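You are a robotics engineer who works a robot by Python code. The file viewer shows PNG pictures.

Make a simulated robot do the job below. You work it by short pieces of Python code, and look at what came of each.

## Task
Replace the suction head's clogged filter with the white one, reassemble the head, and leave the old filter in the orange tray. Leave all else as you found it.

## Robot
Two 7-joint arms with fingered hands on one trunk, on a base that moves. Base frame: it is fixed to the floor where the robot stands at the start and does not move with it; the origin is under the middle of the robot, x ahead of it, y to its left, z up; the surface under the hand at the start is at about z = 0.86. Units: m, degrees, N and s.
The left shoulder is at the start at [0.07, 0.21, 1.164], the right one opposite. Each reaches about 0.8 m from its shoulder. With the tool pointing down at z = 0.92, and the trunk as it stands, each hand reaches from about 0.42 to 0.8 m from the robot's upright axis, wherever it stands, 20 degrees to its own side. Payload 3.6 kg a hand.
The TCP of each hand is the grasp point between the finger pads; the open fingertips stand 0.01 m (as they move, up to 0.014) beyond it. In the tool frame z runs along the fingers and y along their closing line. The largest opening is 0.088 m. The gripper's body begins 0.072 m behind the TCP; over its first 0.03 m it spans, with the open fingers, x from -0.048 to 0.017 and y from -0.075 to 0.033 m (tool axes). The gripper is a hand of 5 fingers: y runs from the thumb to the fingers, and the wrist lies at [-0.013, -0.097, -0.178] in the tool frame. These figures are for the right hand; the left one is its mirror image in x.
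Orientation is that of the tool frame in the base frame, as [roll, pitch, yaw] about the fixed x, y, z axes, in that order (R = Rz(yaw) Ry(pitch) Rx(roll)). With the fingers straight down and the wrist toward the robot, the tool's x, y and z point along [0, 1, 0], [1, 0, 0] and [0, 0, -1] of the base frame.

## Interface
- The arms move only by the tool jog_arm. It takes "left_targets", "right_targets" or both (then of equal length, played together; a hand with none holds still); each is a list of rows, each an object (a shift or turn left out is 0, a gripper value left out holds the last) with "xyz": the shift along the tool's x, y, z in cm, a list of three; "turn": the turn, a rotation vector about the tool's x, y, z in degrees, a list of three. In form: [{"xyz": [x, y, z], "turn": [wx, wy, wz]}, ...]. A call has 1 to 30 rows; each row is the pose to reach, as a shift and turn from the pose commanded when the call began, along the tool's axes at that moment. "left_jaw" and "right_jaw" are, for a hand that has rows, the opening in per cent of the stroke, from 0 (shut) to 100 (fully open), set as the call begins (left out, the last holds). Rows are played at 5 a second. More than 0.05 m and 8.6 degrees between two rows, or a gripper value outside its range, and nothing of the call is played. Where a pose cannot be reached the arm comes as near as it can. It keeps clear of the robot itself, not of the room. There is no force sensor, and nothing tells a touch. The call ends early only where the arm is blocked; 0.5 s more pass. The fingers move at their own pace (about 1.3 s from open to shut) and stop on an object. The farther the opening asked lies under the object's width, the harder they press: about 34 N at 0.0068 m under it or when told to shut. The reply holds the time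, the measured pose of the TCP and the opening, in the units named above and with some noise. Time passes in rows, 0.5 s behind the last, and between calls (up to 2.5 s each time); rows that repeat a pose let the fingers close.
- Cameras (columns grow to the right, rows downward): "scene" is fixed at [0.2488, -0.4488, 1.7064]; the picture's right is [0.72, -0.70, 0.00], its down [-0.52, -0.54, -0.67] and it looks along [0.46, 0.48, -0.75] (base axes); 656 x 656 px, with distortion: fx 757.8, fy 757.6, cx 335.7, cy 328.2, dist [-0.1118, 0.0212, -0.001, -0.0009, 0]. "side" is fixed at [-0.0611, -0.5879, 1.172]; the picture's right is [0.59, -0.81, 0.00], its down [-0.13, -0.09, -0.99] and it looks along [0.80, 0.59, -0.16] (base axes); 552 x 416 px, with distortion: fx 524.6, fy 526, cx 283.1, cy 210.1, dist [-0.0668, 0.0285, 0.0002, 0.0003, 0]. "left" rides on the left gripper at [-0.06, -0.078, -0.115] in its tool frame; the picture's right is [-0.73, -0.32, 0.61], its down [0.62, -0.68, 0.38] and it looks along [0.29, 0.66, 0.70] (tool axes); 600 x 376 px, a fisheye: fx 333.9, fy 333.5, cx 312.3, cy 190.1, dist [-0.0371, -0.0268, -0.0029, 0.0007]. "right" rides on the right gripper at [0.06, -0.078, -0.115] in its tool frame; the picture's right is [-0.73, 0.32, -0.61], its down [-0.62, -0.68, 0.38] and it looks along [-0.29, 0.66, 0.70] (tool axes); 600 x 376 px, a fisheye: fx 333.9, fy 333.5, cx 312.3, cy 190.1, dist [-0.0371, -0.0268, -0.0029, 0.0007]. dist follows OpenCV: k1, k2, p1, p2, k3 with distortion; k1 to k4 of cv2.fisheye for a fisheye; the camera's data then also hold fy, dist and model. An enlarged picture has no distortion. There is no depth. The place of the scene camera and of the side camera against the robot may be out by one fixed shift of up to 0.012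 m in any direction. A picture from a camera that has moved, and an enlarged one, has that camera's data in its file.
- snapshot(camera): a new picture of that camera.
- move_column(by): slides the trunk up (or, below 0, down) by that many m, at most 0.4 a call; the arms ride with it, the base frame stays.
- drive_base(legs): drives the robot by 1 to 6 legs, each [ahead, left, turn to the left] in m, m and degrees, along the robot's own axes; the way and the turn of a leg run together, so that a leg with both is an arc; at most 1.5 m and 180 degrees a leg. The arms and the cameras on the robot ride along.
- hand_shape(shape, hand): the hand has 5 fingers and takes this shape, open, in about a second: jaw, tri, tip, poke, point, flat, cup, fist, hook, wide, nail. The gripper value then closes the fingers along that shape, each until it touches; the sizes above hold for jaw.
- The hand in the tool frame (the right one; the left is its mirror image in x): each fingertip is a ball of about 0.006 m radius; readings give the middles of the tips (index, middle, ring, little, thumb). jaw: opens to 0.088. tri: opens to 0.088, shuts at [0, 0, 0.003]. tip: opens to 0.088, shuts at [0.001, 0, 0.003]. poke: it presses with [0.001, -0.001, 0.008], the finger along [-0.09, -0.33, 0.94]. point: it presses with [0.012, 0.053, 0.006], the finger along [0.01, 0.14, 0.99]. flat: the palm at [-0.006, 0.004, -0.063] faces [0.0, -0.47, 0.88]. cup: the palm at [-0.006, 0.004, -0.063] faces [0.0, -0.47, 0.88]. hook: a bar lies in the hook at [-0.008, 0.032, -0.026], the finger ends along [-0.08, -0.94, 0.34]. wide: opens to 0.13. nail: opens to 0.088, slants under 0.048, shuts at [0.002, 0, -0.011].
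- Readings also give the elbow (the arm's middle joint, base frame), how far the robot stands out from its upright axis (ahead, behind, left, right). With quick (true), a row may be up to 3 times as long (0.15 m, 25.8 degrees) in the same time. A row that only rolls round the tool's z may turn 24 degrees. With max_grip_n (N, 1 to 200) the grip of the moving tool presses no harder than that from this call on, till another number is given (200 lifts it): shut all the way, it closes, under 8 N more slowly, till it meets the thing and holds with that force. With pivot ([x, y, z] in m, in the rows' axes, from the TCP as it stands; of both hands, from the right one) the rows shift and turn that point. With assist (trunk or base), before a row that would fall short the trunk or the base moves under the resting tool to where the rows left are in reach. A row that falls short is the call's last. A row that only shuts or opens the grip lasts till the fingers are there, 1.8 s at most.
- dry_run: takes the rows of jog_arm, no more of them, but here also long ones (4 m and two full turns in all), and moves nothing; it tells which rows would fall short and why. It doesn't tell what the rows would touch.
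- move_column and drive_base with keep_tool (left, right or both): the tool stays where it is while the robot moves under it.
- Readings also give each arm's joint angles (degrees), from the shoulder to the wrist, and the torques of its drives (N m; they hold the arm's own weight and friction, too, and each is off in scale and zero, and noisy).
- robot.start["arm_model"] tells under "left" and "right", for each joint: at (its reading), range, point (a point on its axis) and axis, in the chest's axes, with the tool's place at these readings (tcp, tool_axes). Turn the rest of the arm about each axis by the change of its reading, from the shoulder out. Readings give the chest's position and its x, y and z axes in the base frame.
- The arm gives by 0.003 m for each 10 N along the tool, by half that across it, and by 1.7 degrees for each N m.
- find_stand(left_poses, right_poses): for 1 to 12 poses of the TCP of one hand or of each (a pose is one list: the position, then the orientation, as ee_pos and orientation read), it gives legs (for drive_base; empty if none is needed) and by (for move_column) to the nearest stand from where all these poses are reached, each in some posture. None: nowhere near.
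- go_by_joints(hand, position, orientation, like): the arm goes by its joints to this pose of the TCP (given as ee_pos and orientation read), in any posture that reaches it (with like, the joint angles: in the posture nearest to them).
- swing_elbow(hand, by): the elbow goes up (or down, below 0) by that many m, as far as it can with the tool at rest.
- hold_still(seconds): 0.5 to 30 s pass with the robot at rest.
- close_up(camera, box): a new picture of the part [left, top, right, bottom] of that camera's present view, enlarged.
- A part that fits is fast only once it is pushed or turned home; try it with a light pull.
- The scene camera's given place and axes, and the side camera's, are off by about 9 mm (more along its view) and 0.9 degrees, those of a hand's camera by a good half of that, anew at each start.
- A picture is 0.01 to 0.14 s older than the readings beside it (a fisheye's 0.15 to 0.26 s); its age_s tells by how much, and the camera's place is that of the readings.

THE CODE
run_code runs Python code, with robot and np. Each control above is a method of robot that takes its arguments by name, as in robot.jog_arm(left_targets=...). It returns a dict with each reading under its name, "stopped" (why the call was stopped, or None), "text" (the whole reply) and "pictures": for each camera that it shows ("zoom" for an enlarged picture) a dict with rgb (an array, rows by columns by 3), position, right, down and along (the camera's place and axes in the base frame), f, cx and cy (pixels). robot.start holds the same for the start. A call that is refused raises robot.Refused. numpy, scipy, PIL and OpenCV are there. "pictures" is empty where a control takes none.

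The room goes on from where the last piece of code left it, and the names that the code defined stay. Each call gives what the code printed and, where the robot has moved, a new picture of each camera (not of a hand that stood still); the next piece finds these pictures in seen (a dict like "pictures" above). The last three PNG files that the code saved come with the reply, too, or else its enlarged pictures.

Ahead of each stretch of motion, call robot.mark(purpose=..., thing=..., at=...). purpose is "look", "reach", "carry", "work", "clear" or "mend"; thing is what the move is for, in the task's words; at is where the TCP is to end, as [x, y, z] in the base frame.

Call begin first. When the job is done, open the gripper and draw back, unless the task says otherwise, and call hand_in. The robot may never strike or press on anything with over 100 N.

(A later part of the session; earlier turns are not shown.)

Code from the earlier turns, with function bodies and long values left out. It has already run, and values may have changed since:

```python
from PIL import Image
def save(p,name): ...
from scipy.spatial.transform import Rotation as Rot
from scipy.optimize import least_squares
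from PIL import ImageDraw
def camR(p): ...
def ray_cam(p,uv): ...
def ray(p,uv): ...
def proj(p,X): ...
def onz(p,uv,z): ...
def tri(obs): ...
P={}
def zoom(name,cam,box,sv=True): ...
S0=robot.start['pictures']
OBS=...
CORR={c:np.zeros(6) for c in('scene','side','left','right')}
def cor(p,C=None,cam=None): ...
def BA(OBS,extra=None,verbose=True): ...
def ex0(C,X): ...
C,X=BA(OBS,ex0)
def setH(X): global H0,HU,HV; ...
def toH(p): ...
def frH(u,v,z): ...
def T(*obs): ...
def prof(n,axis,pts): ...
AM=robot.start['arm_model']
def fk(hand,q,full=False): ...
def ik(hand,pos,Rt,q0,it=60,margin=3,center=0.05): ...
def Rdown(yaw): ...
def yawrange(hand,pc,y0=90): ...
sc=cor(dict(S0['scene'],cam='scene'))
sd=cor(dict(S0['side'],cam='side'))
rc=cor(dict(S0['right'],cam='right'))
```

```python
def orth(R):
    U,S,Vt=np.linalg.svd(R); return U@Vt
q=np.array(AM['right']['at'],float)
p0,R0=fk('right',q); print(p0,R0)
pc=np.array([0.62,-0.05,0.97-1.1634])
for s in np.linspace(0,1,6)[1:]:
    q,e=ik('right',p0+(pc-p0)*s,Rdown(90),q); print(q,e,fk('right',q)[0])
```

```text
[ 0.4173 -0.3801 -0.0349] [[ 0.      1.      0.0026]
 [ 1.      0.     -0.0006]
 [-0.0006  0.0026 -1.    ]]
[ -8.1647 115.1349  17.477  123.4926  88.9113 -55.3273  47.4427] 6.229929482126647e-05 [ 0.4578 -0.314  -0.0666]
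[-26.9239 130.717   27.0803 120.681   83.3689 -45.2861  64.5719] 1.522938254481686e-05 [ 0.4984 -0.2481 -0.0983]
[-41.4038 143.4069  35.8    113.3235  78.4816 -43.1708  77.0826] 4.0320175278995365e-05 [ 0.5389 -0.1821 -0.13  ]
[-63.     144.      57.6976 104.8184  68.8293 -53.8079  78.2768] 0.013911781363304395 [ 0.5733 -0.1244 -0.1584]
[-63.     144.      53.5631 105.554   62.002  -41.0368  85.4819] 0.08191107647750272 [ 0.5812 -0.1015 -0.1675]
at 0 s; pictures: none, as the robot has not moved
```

```python
def eul(o): return Rot.from_euler('xyz',o,degrees=True).as_matrix()
RD=dict(robot.start)
CMD={h:(np.array(RD[h+'_ee_pos'],float),eul(RD[h+'_orientation'])) for h in('left','right')}
def rows(hand,poses):
    p0,R0=CMD[hand]
    return [{'xyz':[float(a) for a in (R0.T@(np.array(p)-p0)*100)],'turn':[float(a) for a in Rot.from_matrix(R0.T@R).as_rotvec(degrees=True)]} for p,R in poses]
def dry(hand,poses):
    r=robot.dry_run(**{hand+'_targets':rows(hand,poses)}); return r
r=dry('right',[([0.6876,-0.2304,0.97],Rdown(74))]+[([0.6876,-0.2304,0.97],Rdown(74+a)) for a in range(15,170,15)])
print(r)
r=dry('right',[([0.6876,-0.2304,0.97],Rdown(74))]+[([0.6876,-0.2304,0.97],Rdown(74-a)) for a in range(15,170,15)])
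print(r['text'])
```

```text
{'stopped': None, 'text': 'right hand would fall short: row 1, 2, 3, 4, 5, 6, 7, 8, 9, 10, 11, 12 (row 1: joint 1, 2 at its end (1 is at the shoulder); short by 0.026 m and 1.0 degrees; no clear posture reaches the last pose from here; it does with the base 0.2 m ahead and 0.0 to the left and the trunk moved by 0.15; with assist the robot looks for a place from which the rows are in reach)\nright fingertips at the last pose, as now bent (base frame): [[0.642, -0.21, 0.969], [0.649, -0.197, 0.968], [0.656, -0.185, 0.971], [0.664, -0.175, 0.987], [0.73, -0.256, 0.97]]', 'right hand would fall short': 'row 1, 2, 3, 4, 5, 6, 7, 8, 9, 10, 11, 12 (row 1: joint 1, 2 at its end (1 is at the shoulder); short by 0.026 m and 1.0 degrees; no clear posture reaches the last pose from here; it does with the base 0.2 m ahead and 0.0 to the left and the trunk moved by 0.15; with assist the robot looks for a place from which the rows are in reach)', 'right fingertips at the last pose, as now bent (base frame)': [[0.642, -0.21, 0.969], [0.649, -0.197, 0.968], [0.656, -0.185, 0.971], [0.664, -0.175, 0.987], [0.73, -0.256, 0.97]], 'pictures': {}}
right hand would fall short: row 1, 2, 3, 4, 5, 6, 7, 8, 9, 10, 11, 12 (row 1: joint 1, 2 at its end (1 is at the shoulder); short by 0.026 m and 1.0 degrees; no clear posture reaches the last pose from here; it does with the base 0.3 m ahead and 0.0 to the left and the trunk moved by 0.15; with assist the robot looks for a place from which the rows are in reach)
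right fingertips at the last pose, as now bent (base frame): [[0.638, -0.235, 0.969], [0.637, -0.221, 0.968], [0.637, -0.207, 0.971], [0.639, -0.194, 0.987], [0.737, -0.231, 0.97]]
at 0 s; pictures: scene, side
```

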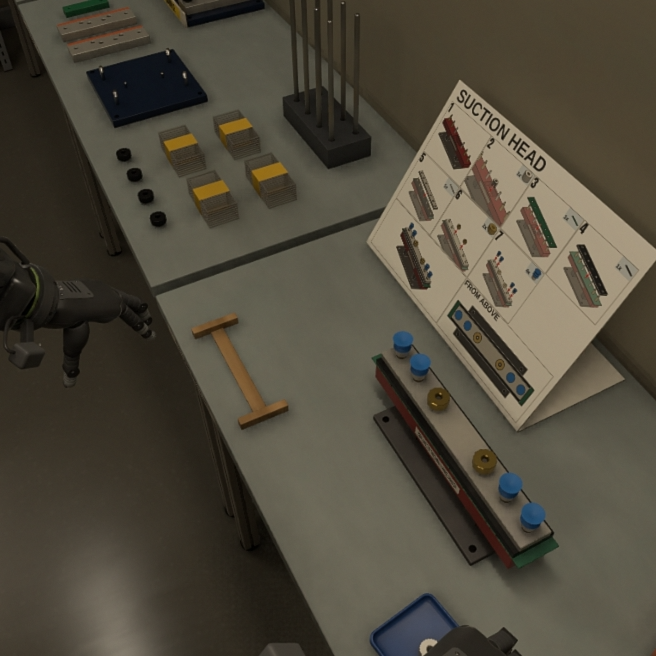

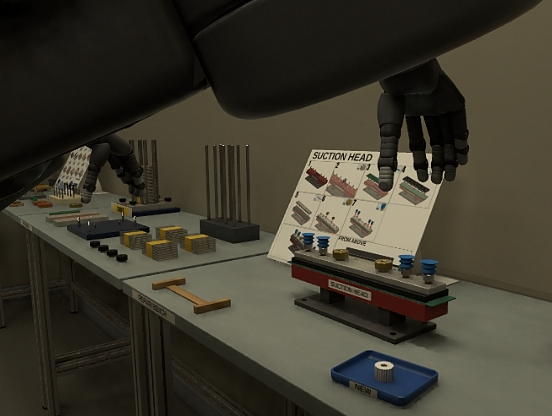

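```python
import time
def _K(a): return np.array([[0,-a[2],a[1]],[a[2],0,-a[0]],[-a[1],a[0],0]])
MM={}
for h in AM:
    ax=np.array(AM[h]['axis'],float); ax/=np.linalg.norm(ax,axis=1)[:,None]
    MM[h]=dict(ax=ax,pt=np.array(AM[h]['point']),K=np.array([_K(a) for a in ax]),at=np.array(AM[h]['at']),tcp=np.array(AM[h]['tcp']),Rt=orth(np.array(AM[h]['tool_axes']).T),lo=np.array(AM[h]['range'])[:,0],hi=np.array(AM[h]['range'])[:,1])
def fkb(h,Q):
    m=MM[h]; N=len(Q); R=np.tile(np.eye(3),(N,1,1)); t=np.zeros((N,3)); pts=np.zeros((N,7,3)); axs=np.zeros((N,7,3)); th=np.radians(Q-m['at'])
    for i in range(7):
        p=m['pt'][i]; K=m['K'][i]
        pts[:,i]=R@p+t; axs[:,i]=R@m['ax'][i]
        Ri=np.eye(3)+np.sin(th[:,i])[:,None,None]*K+(1-np.cos(th[:,i]))[:,None,None]*(K@K)
        t=t+np.einsum('nij,nj->ni',R,p-Ri@p); R=R@Ri
    return R@m['tcp']+t,R@m['Rt'],pts,axs
def ikb(h,pos,Rt,Q,it=40,mg=2):
    m=MM[h]; Q=Q.copy()
    for k in range(it):
        p,R,pts,axs=fkb(h,Q)
        e=np.c_[pos-p,0.2*Rot.from_matrix(Rt@R.transpose(0,2,1)).as_rotvec()]
        J=np.concatenate([np.cross(axs,p[:,None]-pts),0.2*axs],2).transpose(0,2,1)
        dq=np.degrees(np.einsum('nji,nj->ni',J,np.linalg.solve(J@J.transpose(0,2,1)+2e-4*np.eye(6),e[...,None])[...,0]))
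        dq*=np.minimum(1,25/np.abs(dq).max(1))[:,None]
        Q=np.clip(Q+dq,m['lo']+mg,m['hi']-mg)
    return Q,np.linalg.norm(e,axis=1),pts
rng=np.random.default_rng(0)
def sols(h,pos,Rt,N=150):
    m=MM[h]; Q=rng.uniform(m['lo'],m['hi'],(N,7)); Q,e,pts=ikb(h,np.array(pos),Rt,Q); ok=e<1e-3
    return Q[ok],pts[ok]
def marg(h,Q): return np.minimum(Q-MM[h]['lo'],MM[h]['hi']-Q).min(1)
t0=time.time()
for d,up in[(0.72,0),(0.6,0),(0.6,0.15),(0.52,0.15)]:
    print('dist',d,'up',up)
    for y in range(-120,181,30):
        Q,pts=sols('right',[d,-0.03,0.97-1.1634-up],Rdown(90+y))
        ok=(Q[:,1]<90)&(Q[:,4]>-60)
        if ok.any():
            Q=Q[ok];pts=pts[ok];i=marg('right',Q).argmax(); print('  ',y,len(Q),Q[i].round(0),round(marg('right',Q)[i]),pts[i,3].round(2))
print(time.time()-t0)
```

```text
dist 0.72 up 0
   0 35 [  93.    3. -104.   41.   76.  -56.   47.] 25 [ 0.38 -0.2   0.01]
   30 42 [ 89.   5. -93.  36.  92. -51.   0.] 28 [ 0.38 -0.21 -0.01]
dist 0.6 up 0
   -60 8 [ 113.   -8. -136.   64.  103.  -79.  122.] 2 [ 0.35 -0.14  0.1 ]
   -30 15 [ 112.    5. -125.   81.   80.  -70.  108.] 11 [ 0.36 -0.21  0.1 ]
   0 11 [ 112.   15. -123.   89.   72.  -54.   84.] 24 [ 0.35 -0.27  0.1 ]
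   30 19 [  99.   26. -106.   88.   75.  -48.   41.] 33 [ 0.35 -0.32  0.04]
   60 23 [  96.   27. -103.   77.  107.  -45.  -15.] 36 [ 0.35 -0.32  0.03]
   90 25 [ 103.   15. -123.   58.  -26.   56.  109.] 24 [ 0.37 -0.27  0.05]
dist 0.6 up 0.15
   -60 5 [  88.   -8. -128.   52.   80.  -79.  126.] 2 [ 0.37 -0.14 -0.03]
   -30 4 [  95.    0. -133.   71.   69.  -62.  117.] 14 [ 0.38 -0.19  0.01]
   0 44 [  87.   15. -117.   80.   49.  -53.   89.] 28 [ 0.37 -0.26 -0.03]
   30 39 [  78.   24. -103.   79.   56.  -40.   43.] 41 [ 0.35 -0.31 -0.07]
   60 33 [ 74.  23. -96.  68.  94. -38. -21.] 43 [ 0.35 -0.3  -0.08]
   90 42 [  82.   11. -115.   45.  -35.   52.  100.] 29 [ 0.37 -0.24 -0.05]
dist 0.52 up 0.15
   -60 18 [  97.   -5. -133.   79.   83.  -78.  146.] 3 [ 0.37 -0.16  0.02]
   -30 12 [  96.    5. -130.   93.   60.  -71.  131.] 10 [ 0.38 -0.22  0.02]
   0 16 [  94.   16. -127.  101.   43.  -59.  109.] 20 [ 0.37 -0.27  0.01]
   30 29 [  82.   30. -111.  101.   42.  -45.   66.] 36 [ 0.34 -0.34 -0.05]
   60 20 [ 73.  33. -98.  93.  73. -37.   4.] 44 [ 0.33 -0.35 -0.08]
   90 30 [  81.   27. -108.   78.  120.  -41.  -57.] 39 [ 0.35 -0.32 -0.05]
   120 29 [  87.   14. -122.   60.  -32.   60.   81.] 21 [ 0.37 -0.26 -0.03]
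3.542703628540039
at 0 s; pictures: none, as the robot has not moved
```

```python
def best(h,D,up,u,v,z,y,u0=0):
    Q,pts=sols(h,[D+v,u-u0,z-1.1634-up],Rdown(90+y),100)
    ok=(Q[:,1]<90)&(Q[:,4]>-40)&(Q[:,0]>0)
    if not ok.any(): return -1,None
    Q=Q[ok];m=marg(h,Q);return int(m.max()),Q[m.argmax()]
W={'n-45':(-.05,0,.97,-45),'n-30':(-.05,0,.97,-30),'n90':(-.05,0,.97,90),'n105':(-.05,0,.97,105),'c4':(-.137,0,1.0,0),'spot':(-.03,-.12,.88,0),'spot30':(-.03,-.12,.88,30),'pock':(0,0,.925,90),'pockup':(0,0,1.0,90),'new':(-.184,-.145,.882,45),'new90':(-.184,-.145,.882,90),'orange':(-.35,.13,.89,10),'orange45':(-.35,.13,.89,45)}
for D in(0.58,0.54):
  for up in(0.1,0.16,0.22):
    print(D,up,{k:best('right',D,up,*w)[0] for k,w in W.items()})
lc=cor(dict(S0['left'],cam='left'))
for z in(0.1,0.3): print([onz(rc,uv,z) for uv in[(5,283),(30,315),(45,350)]],[onz(lc,uv,z) for uv in[(595,315),(560,345),(530,372)]])
```

```text
0.58 0.1 {'n-45': 10, 'n-30': 8, 'n90': 29, 'n105': 17, 'c4': 20, 'spot': 13, 'spot30': 31, 'pock': 31, 'pockup': 25, 'new': 29, 'new90': 32, 'orange': -1, 'orange45': -1}
0.58 0.16 {'n-45': 6, 'n-30': 2, 'n90': 28, 'n105': 14, 'c4': 24, 'spot': 16, 'spot30': 31, 'pock': 29, 'pockup': 25, 'new': 38, 'new90': 42, 'orange': -1, 'orange45': -1}
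0.58 0.22 {'n-45': 9, 'n-30': 6, 'n90': 29, 'n105': 9, 'c4': 30, 'spot': 21, 'spot30': 38, 'pock': -1, 'pockup': 30, 'new': 49, 'new90': 44, 'orange': -1, 'orange45': -1}
0.54 0.1 {'n-45': 10, 'n-30': 12, 'n90': 35, 'n105': 27, 'c4': 22, 'spot': 9, 'spot30': 22, 'pock': 38, 'pockup': 33, 'new': 21, 'new90': 37, 'orange': 45, 'orange45': -1}
0.54 0.16 {'n-45': 10, 'n-30': 13, 'n90': 37, 'n105': 26, 'c4': 23, 'spot': 12, 'spot30': 29, 'pock': 39, 'pockup': 38, 'new': 31, 'new90': 42, 'orange': 25, 'orange45': -1}
0.54 0.22 {'n-45': 9, 'n-30': 10, 'n90': 38, 'n105': 25, 'c4': 23, 'spot': 15, 'spot30': 34, 'pock': 34, 'pockup': 39, 'new': 42, 'new90': 46, 'orange': -1, 'orange45': -1}
[array([0.2265, 0.0356, 0.1   ]), array([ 0.2147, -0.1056,  0.1   ]), array([ 0.1485, -0.2068,  0.1   ])] [array([ 0.2146, -0.1591,  0.1   ]), array([ 0.2226, -0.0101,  0.1   ]), array([0.2112, 0.1131, 0.1   ])]
[array([ 0.2468, -0.0272,  0.3   ]), array([ 0.237 , -0.1437,  0.3   ]), array([ 0.1824, -0.2273,  0.3   ])] [array([ 0.2401, -0.1217,  0.3   ]), array([ 0.2466, -0.    ,  0.3   ]), array([0.2373, 0.1006, 0.3   ])]
at 0 s; pictures: none, as the robot has not moved
```

```python
def upd(r,show=True):
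    global RD
    RD=r
    if r.get('stopped'): print('STOPPED',r['stopped'])
    if show:
        for h in('left','right'):
            print(h,'H',(toH(r[h+'_ee_pos'])*1000).round(1),r[h+'_orientation'],'w',r[h+'_width'],'q',r[h+'_joint angles'])
    return r
robot.mark(purpose='reach',thing='suction cups of the suction head',at=[0.47,-0.52,1.256])
r=upd(robot.move_column(by=0.13))
r=upd(robot.drive_base(legs=[[0.177,-0.011,-16.2]]))
print(r['text'])
r=upd(robot.hand_shape(shape='tri',hand='right'))
print(r['text'])
```

```text
left H [ 200.6 -337.2 1207.6] [-179.9, -0.1, 89.9] w 0.0875 q [133.8, 41.4, -115.5, 132.2, 79.4, -71.1, 91.5]
right H [-270.1 -211.7 1256.3] [-179.8, -0.2, 90.0] w 0.0877 q [28.5, 102.5, -6.6, 121.3, 93.0, -70.6, 31.0]
left H [  96.3 -117.3 1210. ] [-180.0, -0.1, 73.5] w 0.0875 q [133.9, 41.4, -115.4, 132.3, 79.5, -71.2, 91.5]
right H [-390.2 -131.4 1257.6] [-179.9, -0.1, 73.5] w 0.0877 q [29.0, 102.6, -7.1, 121.4, 93.1, -70.5, 31.0]
time: 4.8
left_ee_pos: [0.6158, -0.0575, 1.21]
left_orientation: [-180.0, -0.1, 73.5]
left_width: 0.0875
left_shape: jaw
left_fingertips: [[-0.0054, 0.0491, 0.0019], [0.0087, 0.0498, 0.0028], [0.0229, 0.0502, 0.0004], [0.0364, 0.0477, -0.0163], [0.0005, -0.0506, 0.0011]]
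left_joint angles: [133.9, 41.4, -115.4, 132.3, 79.5, -71.2, 91.5]
left_joint torques: [8.09, -2.4, 4.31, -3.68, -0.62, 0.09, 0.05]
left_elbow: [0.5289, 0.2687, 1.4535]
right_ee_pos: [0.466, -0.5206, 1.2576]
right_orientation: [-179.9, -0.1, 73.5]
right_width: 0.0877
right_shape: jaw
right_fingertips: [[0.0056, 0.0495, 0.0027], [-0.0091, 0.049, 0.0026], [-0.0227, 0.0494, 0.0001], [-0.0355, 0.0488, -0.0159], [0.0, -0.0497, 0.0006]]
right_joint angles: [29.0, 102.6, -7.1, 121.4, 93.1, -70.5, 31.0]
right_joint torques: [5.68, 8.78, 5.14, -1.13, -0.32, 0.27, 0.02]
right_elbow: [0.0903, -0.5436, 1.3598]
trunk travel left (down, up): [-0.828, 0.112]
robot x, y, heading: [0.1681, -0.0359, -16.4]
stands out: [0.496, 0.267, 0.464, 0.583]
chest position: [0.1723, -0.0373, 1.2922]
chest axes: [[0.9588, -0.284, -0.001], [0.284, 0.9588, 0.0007], [0.0007, -0.0009, 1.0]]
left H [  96.7 -116.3 1209.4] [-179.9, -0.1, 73.5] w 0.0875 q [133.8, 41.4, -115.5, 132.2, 79.5, -71.2, 91.4]
right H [-392.2 -130.4 1257.3] [-179.8, -0.1, 73.5] w 0.0863 q [28.9, 102.6, -7.0, 121.4, 93.1, -70.6, 31.0]
time: 5.8
left_ee_pos: [0.6169, -0.0574, 1.2094]
left_orientation: [-179.9, -0.1, 73.5]
left_width: 0.0875
left_shape: jaw
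left_fingertips: [[-0.0054, 0.0491, 0.0019], [0.0087, 0.0498, 0.0028], [0.0229, 0.0502, 0.0004], [0.0364, 0.0477, -0.0163], [0.0005, -0.0506, 0.0011]]
left_joint angles: [133.8, 41.4, -115.5, 132.2, 79.5, -71.2, 91.4]
left_joint torques: [8.46, -2.1, 4.69, -3.46, -0.56, -0.01, 0.11]
left_elbow: [0.5289, 0.2687, 1.4535]
right_ee_pos: [0.4664, -0.5228, 1.2573]
right_orientation: [-179.8, -0.1, 73.5]
right_width: 0.0863
right_shape: tri
right_fingertips: [[0.007, 0.0493, 0.0021], [-0.007, 0.0506, 0.0031], [-0.0211, -0.006, -0.0434], [-0.0313, -0.0082, -0.0457], [0.0, -0.0497, 0.0006]]
right_joint angles: [28.9, 102.6, -7.0, 121.4, 93.1, -70.6, 31.0]
right_joint torques: [5.86, 9.05, 4.78, -1.1, -0.22, 0.22, 0.0]
right_elbow: [0.0903, -0.5436, 1.3598]
trunk travel left (down, up): [-0.828, 0.112]
robot x, y, heading: [0.1681, -0.0358, -16.4]
stands out: [0.498, 0.267, 0.464, 0.583]
chest position: [0.1734, -0.0377, 1.2912]
chest axes: [[0.9588, -0.2841, -0.002], [0.2841, 0.9588, 0.0009], [0.0016, -0.0014, 1.0]]
at 6 s; pictures: scene, right, left, side
```

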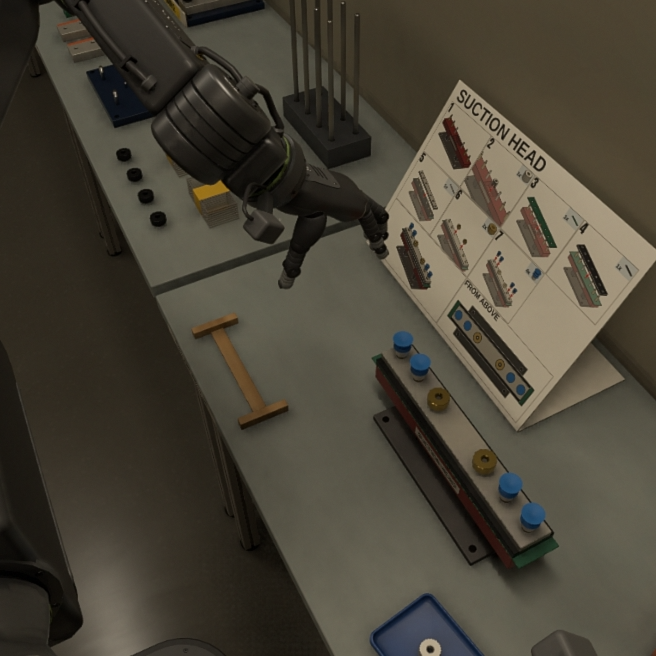

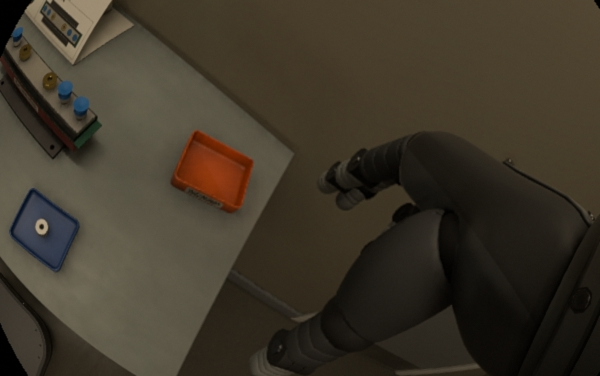

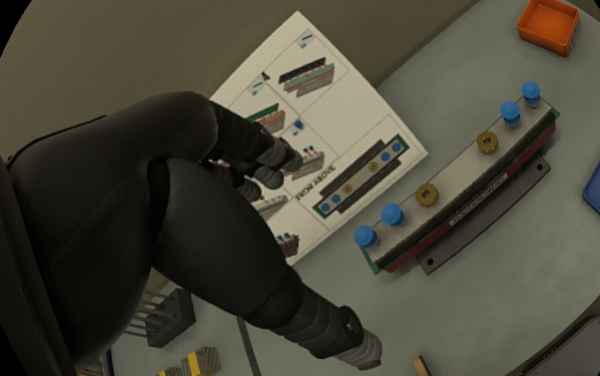

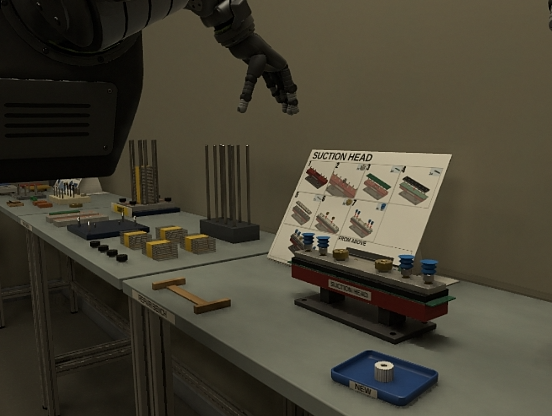

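```python
for i in range(3):
    r=robot.snapshot(camera='left'); print(r['text'][:300], r['pictures']['left']['position'])
zoom('l1a','left',[340,160,470,290]); zoom('l1b','left',[450,70,580,200]); zoom('r1a','right',[0,25,135,160])
```

```text
taken [ 0.5246 -0.0938  1.3239]
taken [ 0.5246 -0.0938  1.3239]
taken [ 0.5246 -0.0938  1.3239]
at 6 s; pictures: l1a.png, l1b.png, r1a.png
```

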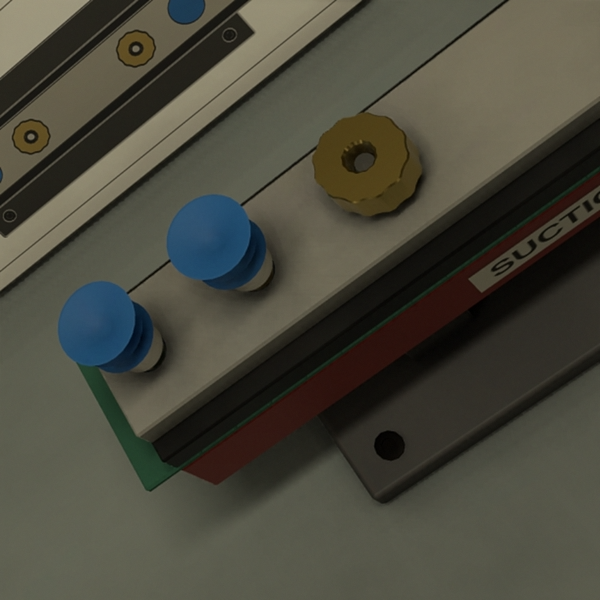

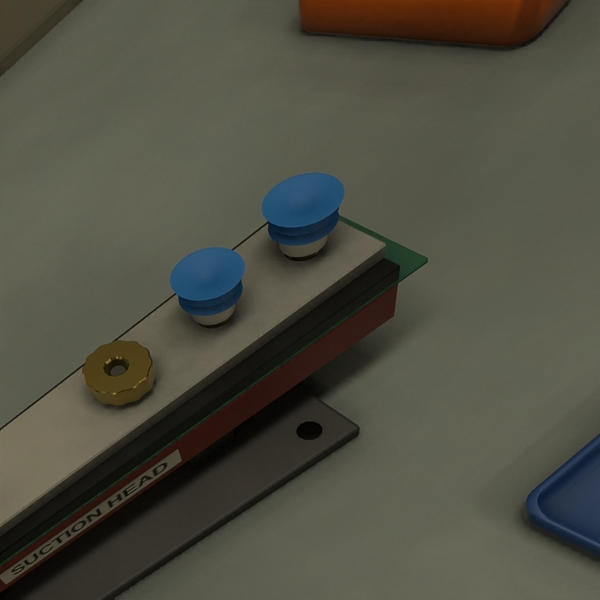

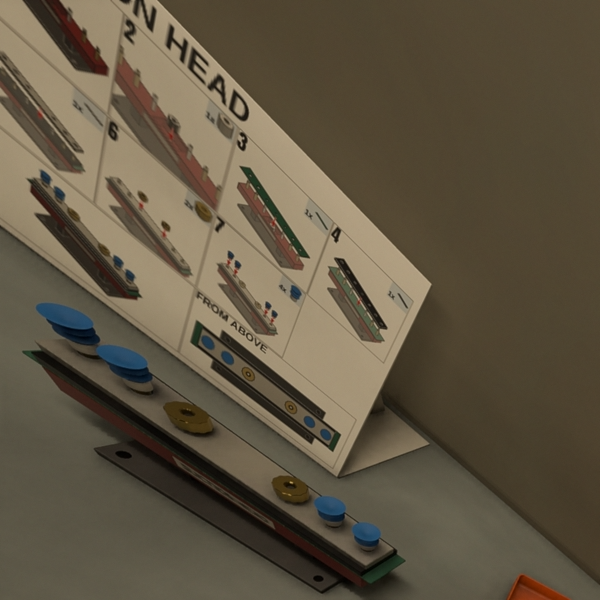

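```python
zoom('r1b','right',[155,115,270,230]); zoom('r1c','right',[0,180,100,280]); zoom('l1c','left',[505,0,595,70])
```

```text
at 6 s; pictures: r1b.png, r1c.png, l1c.png
```

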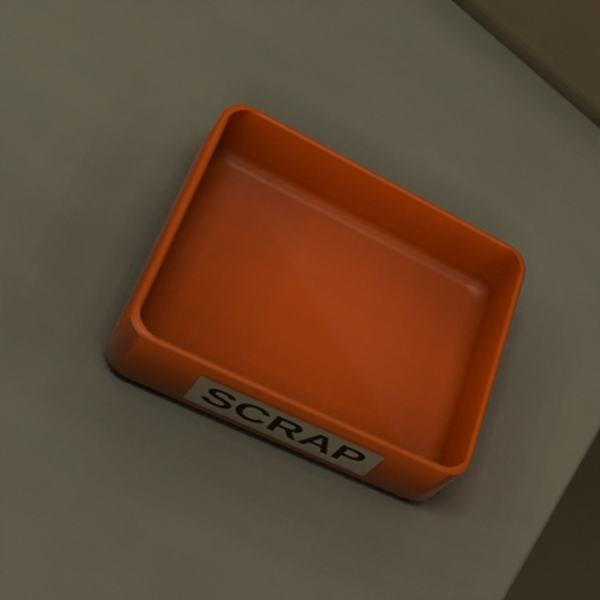

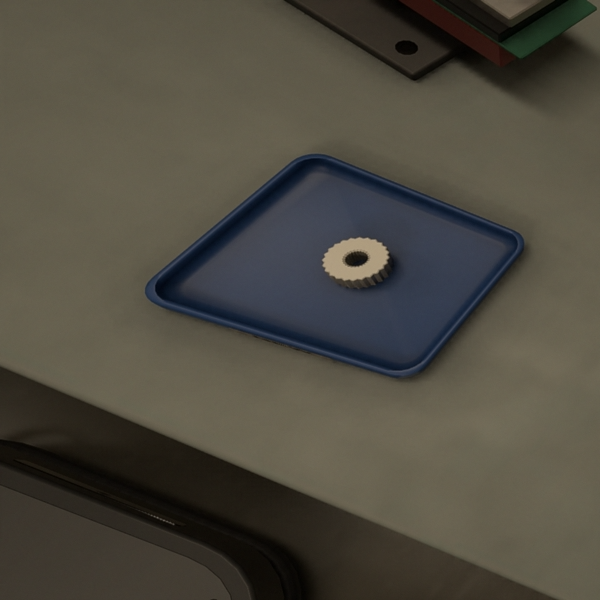

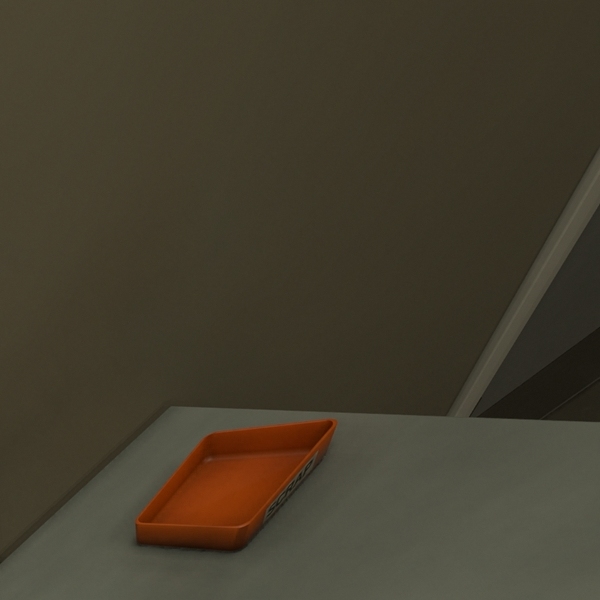

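```python
def add(n,**kw):
    for k,(u,v) in kw.items(): OBS.setdefault(k,[]).append((n,u,v))
add('l1a',c1=(97,324),c2=(209,237),n1=(360,156),hL=(389,445),gL1=(149,490))
add('l1b',n2=(116,366),c3=(208,274),c4=(303,201),hR=(309,430),gR1=(428,260))
add('r1a',c1=(66,316),c2=(123,358),n1=(187,413),n2=(289,485),c3=(330,508),c4=(367,533),hL=(123,454),hR=(318,578),gR2=(406,559),gR1=(369,584),gL1=(22,352))
add('r1c',fil=(355,258),hR=(406,47),gR1=(520,58))
add('r1b',oBL=(233,106),oBR=(524,257),oFL=(132,325),oFR=(462,473))
add('l1c',oBL=(136,523),oBR=(209,434),oFL=(243,526),oFR=(336,420))
def stkey(p): return (p['cam'],)+tuple(np.round(p['position'],4))
from scipy.sparse import lil_matrix
def BA(OBS,extra=None,verbose=True,px=1.5):
    names=list(OBS); cams=['scene','side','left','right']
    sts=sorted({stkey(P[n]) for k in names for n,_,_ in OBS[k] if P[n]['cam'] in('left','right')})
    X0=[tri([(cor(P[n]),(u,v)) for n,u,v in OBS[k]])[0] for k in names]
    o1=24+6*len(sts)
    byp={}
    for i,k in enumerate(names):
        for n,u,v in OBS[k]: byp.setdefault(n,[]).append((i,u,v))
    byp={n:np.array(a) for n,a in byp.items()}; R0={n:camR(P[n]) for n in byp}
    def un(x): return {c:x[6*i:6*i+6] for i,c in enumerate(cams)},x[24:o1].reshape(-1,6),x[o1:].reshape(-1,3)
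    def perr(n,C,S,Xa):
        p=P[n]; c=C[p['cam']].copy()
        if p['cam'] in('left','right'): c=c+S[sts.index(stkey(p))]
        R=R0[n]@Rot.from_rotvec(c[3:]).as_matrix(); o=np.array(p['position'])+R0[n]@c[:3]
        a=byp[n]; Xc=(Xa[a[:,0].astype(int)]-o)@R
        return Xc[:,:2]/Xc[:,2:]*p['f']+[p['cx'],p['cy']]-a[:,1:]
    def res(x):
        C,S,Xa=un(x); r=[perr(n,C,S,Xa).ravel()/px for n in byp]
        for c in cams:
            s=(0.007,np.radians(.6)) if c in('scene','side') else (0.003,np.radians(.33))
            r+=[C[c][:3]/s[0],C[c][3:]/s[1]]
        for k,s in zip(sts,S):
            old=abs(k[1]-0.35)<0.01 and k[3]>1.19
            r+=[s[:3]/(0.002 if old else 0.0007),s[3:]/np.radians(0.15 if old else 0.08)]
        if extra: r.append(np.array(extra(C,dict(zip(names,Xa)))))
        return np.concatenate(r)
    s=least_squares(res,np.r_[np.concatenate([CORR[c] for c in cams]),np.zeros(6*len(sts)),np.concatenate(X0)],x_scale=0.01)
    C,S,Xa=un(s.x); X=dict(zip(names,Xa))
    sd=np.sqrt(np.diag(np.linalg.inv(s.jac.T@s.jac)))
    if verbose:
        for i,c in enumerate(cams): print(c,(C[c][:3]*1000).round(1),np.degrees(C[c][3:]).round(2),'+-',(sd[6*i:6*i+3]*1000).round(1))
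        for k,q in zip(sts,S): print(k[0],np.array(k[1:]),(q[:3]*1000).round(1),np.degrees(q[3:]).round(2))
        for n in byp:
            e=np.linalg.norm(perr(n,C,S,Xa),axis=1)
            if e.max()>2.5: print('big',n,[(names[int(i)],round(x,1)) for i,x in zip(byp[n][:,0],e) if x>2.5])
        for i,k in enumerate(names): print(k,X[k],(toH(X[k])*1000).round(1),(sd[o1+3*i:o1+3+3*i]*1000).round(1))
    return C,X
C,X=BA(OBS,ex0)
```

```text
scene [-0.1 -4.4  1. ] [-0.13 -0.55 -0.77] +- [3.2 3.5 3.1]
side [ 2.2 -4.4  5.5] [ 0.57 -0.33  0.48] +- [3.1 3.3 3.4]
left [3.4 2.4 2.2] [-0.2   0.26  0.2 ] +- [2.4 2.3 2.3]
right [ 3.2 -1.1 -1.6] [-0.01  0.23  0.25] +- [2.1 2.2 2.2]
left [0.3546 0.0449 1.1948] [0.1 0.3 1.5] [-0.02  0.01  0.02]
left [ 0.5246 -0.0938  1.3239] [ 0.2  0.1 -0.1] [-0.01  0.01  0.01]
right [ 0.3429 -0.3229  1.2409] [-0.3 -0.3 -0.6] [ 0.01 -0.02  0.03]
right [ 0.4077 -0.4429  1.3711] [ 0.2 -0.  -0. ] [-0.    0.02  0.01]
c1 [ 0.7401 -0.051   0.9893] [137.4   0.2 989.3] [3.4 3.  3.1]
c2 [ 0.7284 -0.0911  0.9893] [ 95.6   0.2 989.3] [3.3 2.8 3.1]
n1 [ 0.7158 -0.1351  0.9738] [ 49.9   0.4 973.8] [3.2 2.7 3.1]
n2 [ 0.6881 -0.23    0.9738] [-49.1   0.4 973.8] [3.  2.4 3.1]
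c3 [ 0.6752 -0.2741  0.9893] [-95.    0.4 989.3] [2.9 2.3 3.1]
c4 [ 0.6637 -0.314   0.9893] [-136.5    0.5  989.3] [2.9 2.3 3.1]
hL [ 0.6956 -0.0718  0.8788] [104.9 -36.7 878.8] [3.3 2.9 3.5]
hR [ 0.6377 -0.2719  0.8788] [-103.4  -36.3  878.8] [2.9 2.4 3.5]
fil [ 0.5113 -0.3186  0.8892] [-183.6 -144.5  889.2] [2.5 2.2 3.4]
rA [0.6019 0.2345 0.8805] [ 372.8 -212.4  880.5] [3.4 4.3 3.4]
rB [0.6686 0.2157 0.8806] [ 373.4 -143.1  880.6] [3.6 4.3 3.5]
rC [0.5491 0.0523 0.8805] [ 183.  -212.   880.5] [2.9 3.3 3.4]
rD [0.6154 0.0333 0.8807] [ 183.4 -143.1  880.7] [3.1 3.2 3.4]
rCb [0.5496 0.0524 0.8677] [ 183.3 -211.6  867.7] [2.9 3.3 3.5]
gR1 [ 0.6302 -0.3341  0.9359] [-165.2  -26.   935.9] [2.8 2.3 3.3]
gR2 [ 0.6827 -0.3491  0.936 ] [-164.9   28.6  936. ] [3.  2.3 3.3]
gL1 [ 0.7221 -0.0159  0.936 ] [166.  -26.9 936. ] [3.4 3.1 3.3]
oBL [ 0.7795 -0.498   0.9031] [-280.8  163.2  903.1] [4.  2.8 4.4]
oBR [ 0.7767 -0.6214  0.9043] [-400.   195.1  904.3] [4.2 3.5 4.6]
oFL [ 0.6777 -0.4951  0.903 ] [-306.4   64.7  903. ] [3.3 2.7 4.1]
oFR [ 0.6744 -0.619   0.9026] [-426.3   96.2  902.6] [3.5 3.3 4.5]
at 6 s; pictures: none, as the robot has not moved
```

```python
CORR.update(C); setH(X)
def tips(h,r=None):
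    r=r or RD
    return np.array(r[h+'_ee_pos'])+np.array(r[h+'_fingertips'])@eul(r[h+'_orientation']).T
def overlay(n,pts,rad=None,name=None,col=(255,0,0)):
    p=cor(P[n]); im=Image.fromarray(np.asarray(p['rgb']).astype('uint8')); 
    im=im.point(lambda a:int(255*(a/255)**0.65)); d=ImageDraw.Draw(im)
    for i,Xp in enumerate(pts):
        u,v=proj(p,Xp)[0]; d.line([u-3,v,u+3,v],fill=col); d.line([u,v-3,u,v+3],fill=col)
        if rad:
            w=Xp-p['position']; w/=np.linalg.norm(w); a=np.cross(w,[0.3,0.5,0.8]);a/=np.linalg.norm(a);b=np.cross(w,a)
            t=np.linspace(0,2*np.pi,25); c=proj(p,Xp+rad*(np.outer(np.cos(t),a)+np.outer(np.sin(t),b)))
            for x,y in c: d.ellipse([x-.7,y-.7,x+.7,y+.7],fill=col)
    im.save((name or n)+'.png')
def zat(name,cam,Xp,half,r=None):
    base=(r or {}).get(cam) or robot.snapshot(camera=cam)['pictures'][cam]
    u,v=proj(cor(dict(base,cam=cam)),Xp)[0]; Hh,Ww=base['rgb'].shape[:2]
    hv=half*(Hh/Ww if cam=='side' else 1)
    u=np.clip(u,half,Ww-half); v=np.clip(v,hv,Hh-hv)
    return zoom(name,cam,[round(u-half),round(v-hv),round(u+half),round(v+hv)],sv=False)
tl=tips('left')
zat('s1t','scene',tl[[0,4]].mean(0),70); zat('d1t','side',tl[[0,4]].mean(0),46); zat('l1t','left',tl[[0,4]].mean(0),130)
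for n in('s1t','d1t','l1t'): overlay(n,tl,0.006)
```

```text
at 6 s; pictures: s1t.png, d1t.png, l1t.png
```

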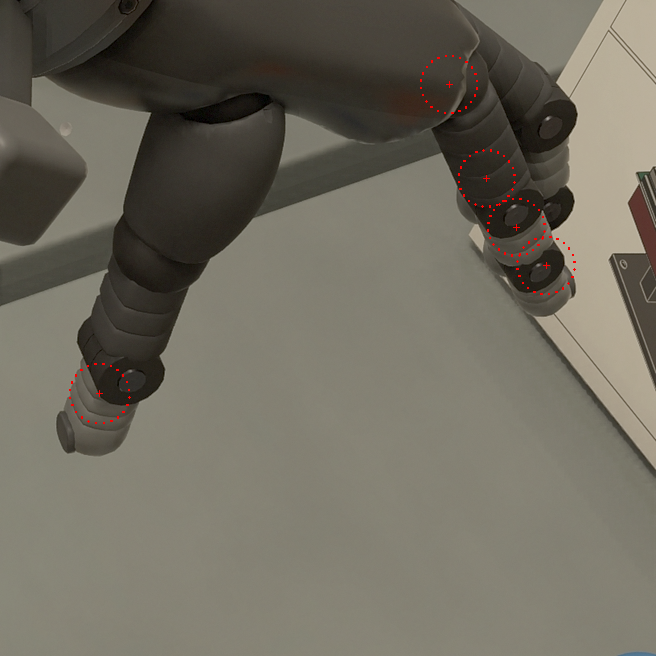

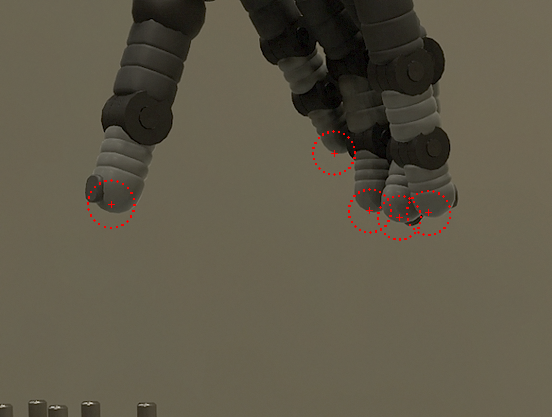

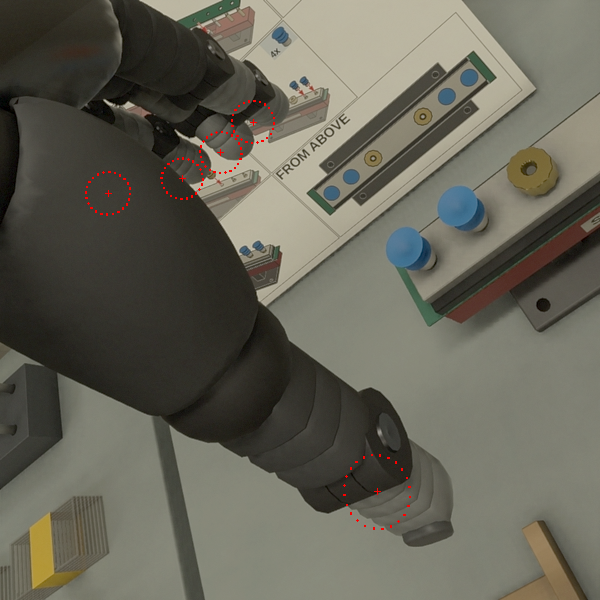

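```python
def zbox(name,cam,c,half):
    hv=half*(416/552 if cam=='side' else 1)
    zoom(name,cam,[round(c[0]-half),round(c[1]-hv),round(c[0]+half),round(c[1]+hv)],sv=False); overlay(name,[])
zbox('l1th','left',(358,345),30); zbox('l1ix','left',(278,165),32); zbox('r1ix','right',(338,187),32)
```

```text
at 6 s; pictures: l1th.png, l1ix.png, r1ix.png
```

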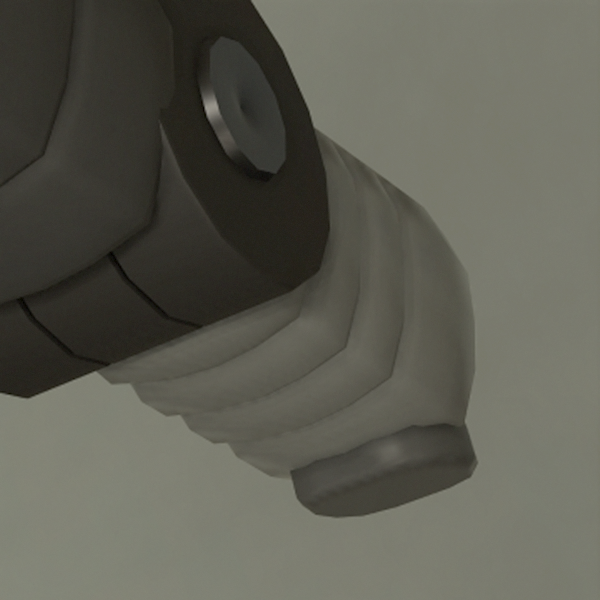

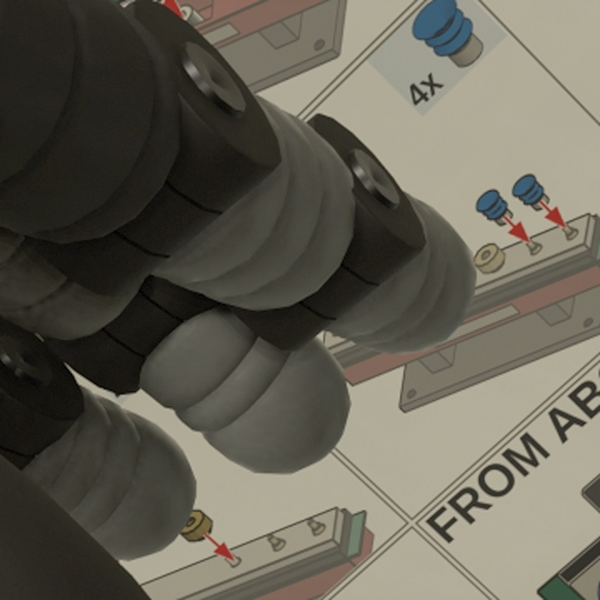

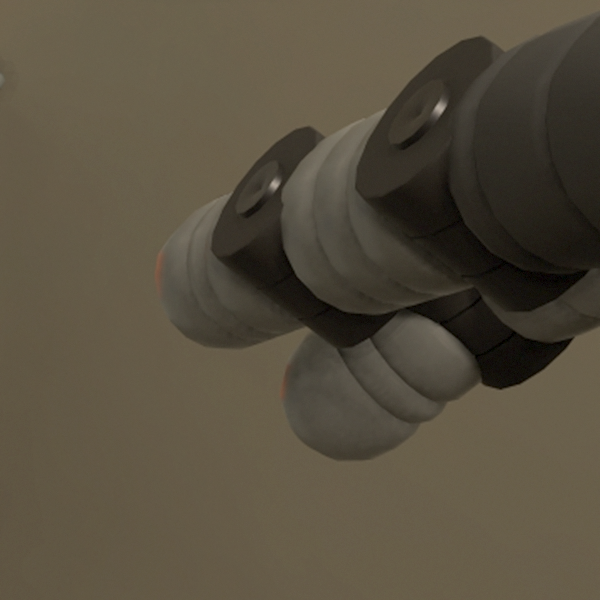

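```python
zbox('r1th','right',(272,346),30)
```

```text
at 6 s; pictures: r1th.png
```

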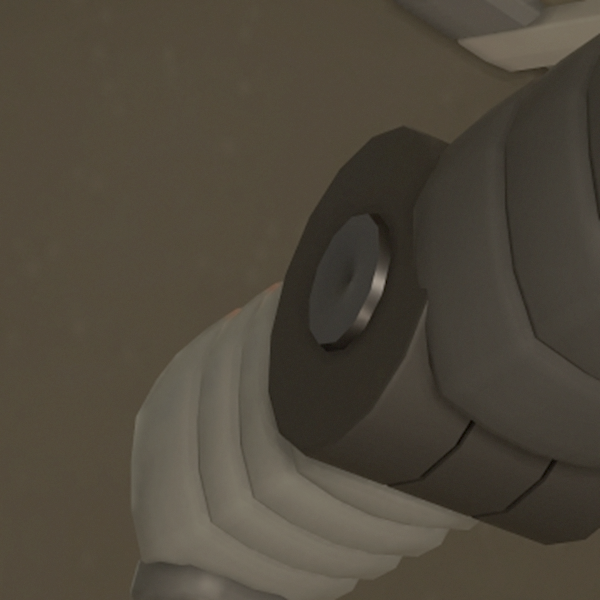

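```python
def toolpose_from_cam(p):
    # tool pose implied by a hand camera's given data
    h=p['cam']; Rc=camR(p); R=Rc@RCT[h].T; return np.array(p['position'])-R@TCT[h],R
RCT={};TCT={}
for h,n in(('left','l1a'),('right','r1a')):
    R=eul(RD[h+'_orientation']); RCT[h]=R.T@camR(P[n]); TCT[h]=R.T@(np.array(P[n]['position'])-RD[h+'_ee_pos']); print(h,TCT[h],RCT[h].T)
    R=eul(robot.start[h+'_orientation']); print(h,R.T@(np.array(S0[h]['position'])-robot.start[h+'_ee_pos']),(R.T@camR(S0[h])).T)
tl=tips('left');tr=tips('right')
KN={'Lth':tl[4],'Lix':tl[0],'Lmi':tl[1],'Lri':tl[2],'Rth':tr[4],'Rix':tr[0],'Rmi':tr[1]}
add('l1th',Lth=(345,340)); add('l1ix',Lix=(403,277),Lmi=(279,402),Lri=(128,490)); add('r1ix',Rix=(232,272),Rmi=(352,390)); add('r1th',Rth=(262,465))
add('s1t',Lth=(96,425),Lix=(544,286)); add('d1t',Lth=(117,190),Lix=(430,196))
_tri=tri
def BA(OBS,extra=None,verbose=True,px=1.5,show=None):
    names=list(OBS); cams=['scene','side','left','right']
    sts=sorted({stkey(P[n]) for k in names for n,_,_ in OBS[k] if P[n]['cam'] in('left','right')})
    X0=[KN[k] if k in KN else tri([(cor(P[n]),(u,v)) for n,u,v in OBS[k]])[0] for k in names]
    o1=24+6*len(sts)
    byp={}
    for i,k in enumerate(names):
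        for n,u,v in OBS[k]: byp.setdefault(n,[]).append((i,u,v))
    byp={n:np.array(a) for n,a in byp.items()}; R0={n:camR(P[n]) for n in byp}
    isk={n:np.array([names[int(i)] in KN for i in a[:,0]]) for n,a in byp.items()}
    def un(x): return {c:x[6*i:6*i+6] for i,c in enumerate(cams)},x[24:o1].reshape(-1,6),x[o1:].reshape(-1,3)
    def perr(n,C,S,Xa):
        p=P[n]; c=C[p['cam']].copy()
        if p['cam'] in('left','right') and not isk[n].all(): c=c+S[sts.index(stkey(p))]
        R=R0[n]@Rot.from_rotvec(c[3:]).as_matrix(); o=np.array(p['position'])+R0[n]@c[:3]
        a=byp[n]; Xc=(Xa[a[:,0].astype(int)]-o)@R
        return Xc[:,:2]/Xc[:,2:]*p['f']+[p['cx'],p['cy']]-a[:,1:]
    def res(x):
        C,S,Xa=un(x); r=[(perr(n,C,S,Xa)/np.where(isk[n],5,px)[:,None]).ravel() for n in byp]
        for c in cams:
            s=(0.007,np.radians(.6)) if c in('scene','side') else (0.003,np.radians(.33))
            r+=[C[c][:3]/s[0],C[c][3:]/s[1]]
        for k,s in zip(sts,S):
            old=abs(k[1]-0.35)<0.01 and k[3]>1.19
            r+=[s[:3]/(0.002 if old else 0.0007),s[3:]/np.radians(0.15 if old else 0.08)]
        for i,k in enumerate(names):
            if k in KN: r.append((Xa[i]-KN[k])/0.0007)
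        if extra: r.append(np.array(extra(C,dict(zip(names,Xa)))))
        return np.concatenate(r)
    s=least_squares(res,np.r_[np.concatenate([CORR[c] for c in cams]),np.zeros(6*len(sts)),np.concatenate(X0)],x_scale=0.01)
    C,S,Xa=un(s.x); X=dict(zip(names,Xa))
    sd=np.sqrt(np.diag(np.linalg.inv(s.jac.T@s.jac)))
    if verbose:
        print('cost',2*s.cost,len(s.fun)-len(s.x))
        for i,c in enumerate(cams): print(c,(C[c][:3]*1000).round(1),np.degrees(C[c][3:]).round(2),'+-',(sd[6*i:6*i+3]*1000).round(1))
        for k,q in zip(sts,S): print(k[0],np.array(k[1:]),(q[:3]*1000).round(1),np.degrees(q[3:]).round(2))
        for n in byp:
            e=np.linalg.norm(perr(n,C,S,Xa),axis=1)
            if e.max()>2.5: print('big',n,[(names[int(i)],round(float(x),1)) for i,x in zip(byp[n][:,0],e) if x>2.5])
        for i,k in enumerate(names):
            if show and k not in show: continue
            if k in KN: print(k,((X[k]-KN[k])*1000).round(1))
            else: print(k,X[k],(toH(X[k])*1000).round(1),(sd[o1+3*i:o1+3+3*i]*1000).round(1))
    return C,X
C,X=BA(OBS,ex0)
```

```text
left [-0.0609 -0.0784 -0.1145] [[-0.7251 -0.3238  0.6077]
 [ 0.6242 -0.6818  0.3815]
 [ 0.2908  0.656   0.6965]]
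left [-0.0594 -0.0785 -0.1153] [[-0.7265 -0.3204  0.6079]
 [ 0.6218 -0.6831  0.3832]
 [ 0.2924  0.6564  0.6955]]
right [ 0.0601 -0.0794 -0.1134] [[-0.727   0.3217 -0.6066]
 [-0.6227 -0.681   0.3852]
 [-0.2892  0.6578  0.6955]]
right [ 0.059  -0.0785 -0.114 ] [[-0.7245  0.3209 -0.61  ]
 [-0.6243 -0.6807  0.3833]
 [-0.2922  0.6585  0.6935]]
cost 65.32630619773374 143
scene [  1.9 -10.4   2.3] [-0.23 -0.66 -0.81] +- [2.4 2.5 1.8]
side [ 2.4 -1.   6.1] [ 0.51 -0.43  0.51] +- [2.6 2.4 2.3]
left [-1.5  5.6  9.8] [-0.32  0.24  0.12] +- [0.6 0.7 0.9]
right [ 1.2 -6.7  2.3] [-0.    0.11  0.11] +- [0.6 0.8 1.1]
left [0.3546 0.0449 1.1948] [0.4 0.6 1.7] [-0.02  0.02  0.02]
left [ 0.5246 -0.0938  1.3239] [-0.3 -0.1 -0.3] [ 0. -0. -0.]
right [ 0.3429 -0.3229  1.2409] [-1.   0.5 -0.3] [-0.03 -0.03  0.03]
right [ 0.4077 -0.4429  1.3711] [ 0.2 -0.  -0. ] [-0.01  0.02  0.  ]
big s1t [('Lth', 4.1)]
big d1t [('Lth', 3.2), ('Lix', 3.4)]
big l1ix [('Lix', 2.5), ('Lri', 2.8)]
big r1ix [('Rmi', 2.9)]
c1 [ 0.7487 -0.0434  0.9826] [146.7   6.2 982.6] [1.5 1.1 1.4]
c2 [ 0.737  -0.084   0.9826] [104.4   6.2 982.6] [1.4 1.  1.4]
n1 [ 0.7243 -0.1285  0.9669] [ 58.1   6.5 966.9] [1.4 0.9 1.4]
n2 [ 0.6966 -0.2246  0.9669] [-41.9   6.7 966.9] [1.3 0.8 1.4]
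c3 [ 0.6837 -0.2692  0.9826] [-88.3   6.7 982.6] [1.3 0.8 1.4]
c4 [ 0.6721 -0.3095  0.9826] [-130.3    6.9  982.6] [1.3 0.8 1.4]
hL [ 0.7037 -0.0646  0.8708] [113.8 -31.2 870.8] [1.5 1.1 1.8]
hR [ 0.6456 -0.2671  0.8708] [-96.9 -30.5 870.8] [1.4 0.9 1.7]
fil [ 0.5178 -0.3146  0.8814] [-178.2 -139.9  881.4] [1.2 0.9 1.7]
rA [0.6082 0.2451 0.8728] [ 384.5 -209.3  872.8] [1.7 2.1 1.7]
rB [0.6757 0.2261 0.8728] [ 385.1 -139.2  872.8] [1.9 2.1 1.7]
rC [0.5552 0.0607 0.8727] [ 192.6 -208.7  872.7] [1.3 1.3 1.7]
rD [0.6222 0.0417 0.8729] [ 193.  -139.1  872.9] [1.5 1.3 1.7]
rCb [0.5556 0.0608 0.8598] [ 192.8 -208.4  859.8] [1.4 1.4 1.7]
gR1 [ 0.6382 -0.33    0.9286] [-159.4  -19.9  928.6] [1.3 0.8 1.6]
gR2 [ 0.6914 -0.3451  0.9286] [-159.    35.4  928.6] [1.5 0.9 1.6]
gL1 [ 0.7304 -0.008   0.9287] [175.6 -21.4 928.7] [1.5 1.2 1.6]
oBL [ 0.7898 -0.4955  0.8949] [-276.   171.8  894.9] [2.6 1.3 3. ]
oBR [ 0.7873 -0.6204  0.8959] [-396.6  204.3  895.9] [2.8 2.  3.3]
oFL [ 0.6868 -0.4928  0.8948] [-302.1   72.2  894.8] [1.9 1.2 2.7]
oFR [ 0.6839 -0.6183  0.8943] [-423.5  104.4  894.3] [2.2 1.9 3.1]
Lth [-0.8 -0.3 -0.6]
Lix [ 0.1 -0.2  0.3]
Lmi [0.  0.2 0.1]
Lri [ 0.4 -0.   0.5]
Rix [0.3 0.  0.2]
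Rmi [-0.5 -0.4 -0.1]
Rth [-0.2  0.3 -0.2]
at 6 s; pictures: none, as the robot has not moved
```

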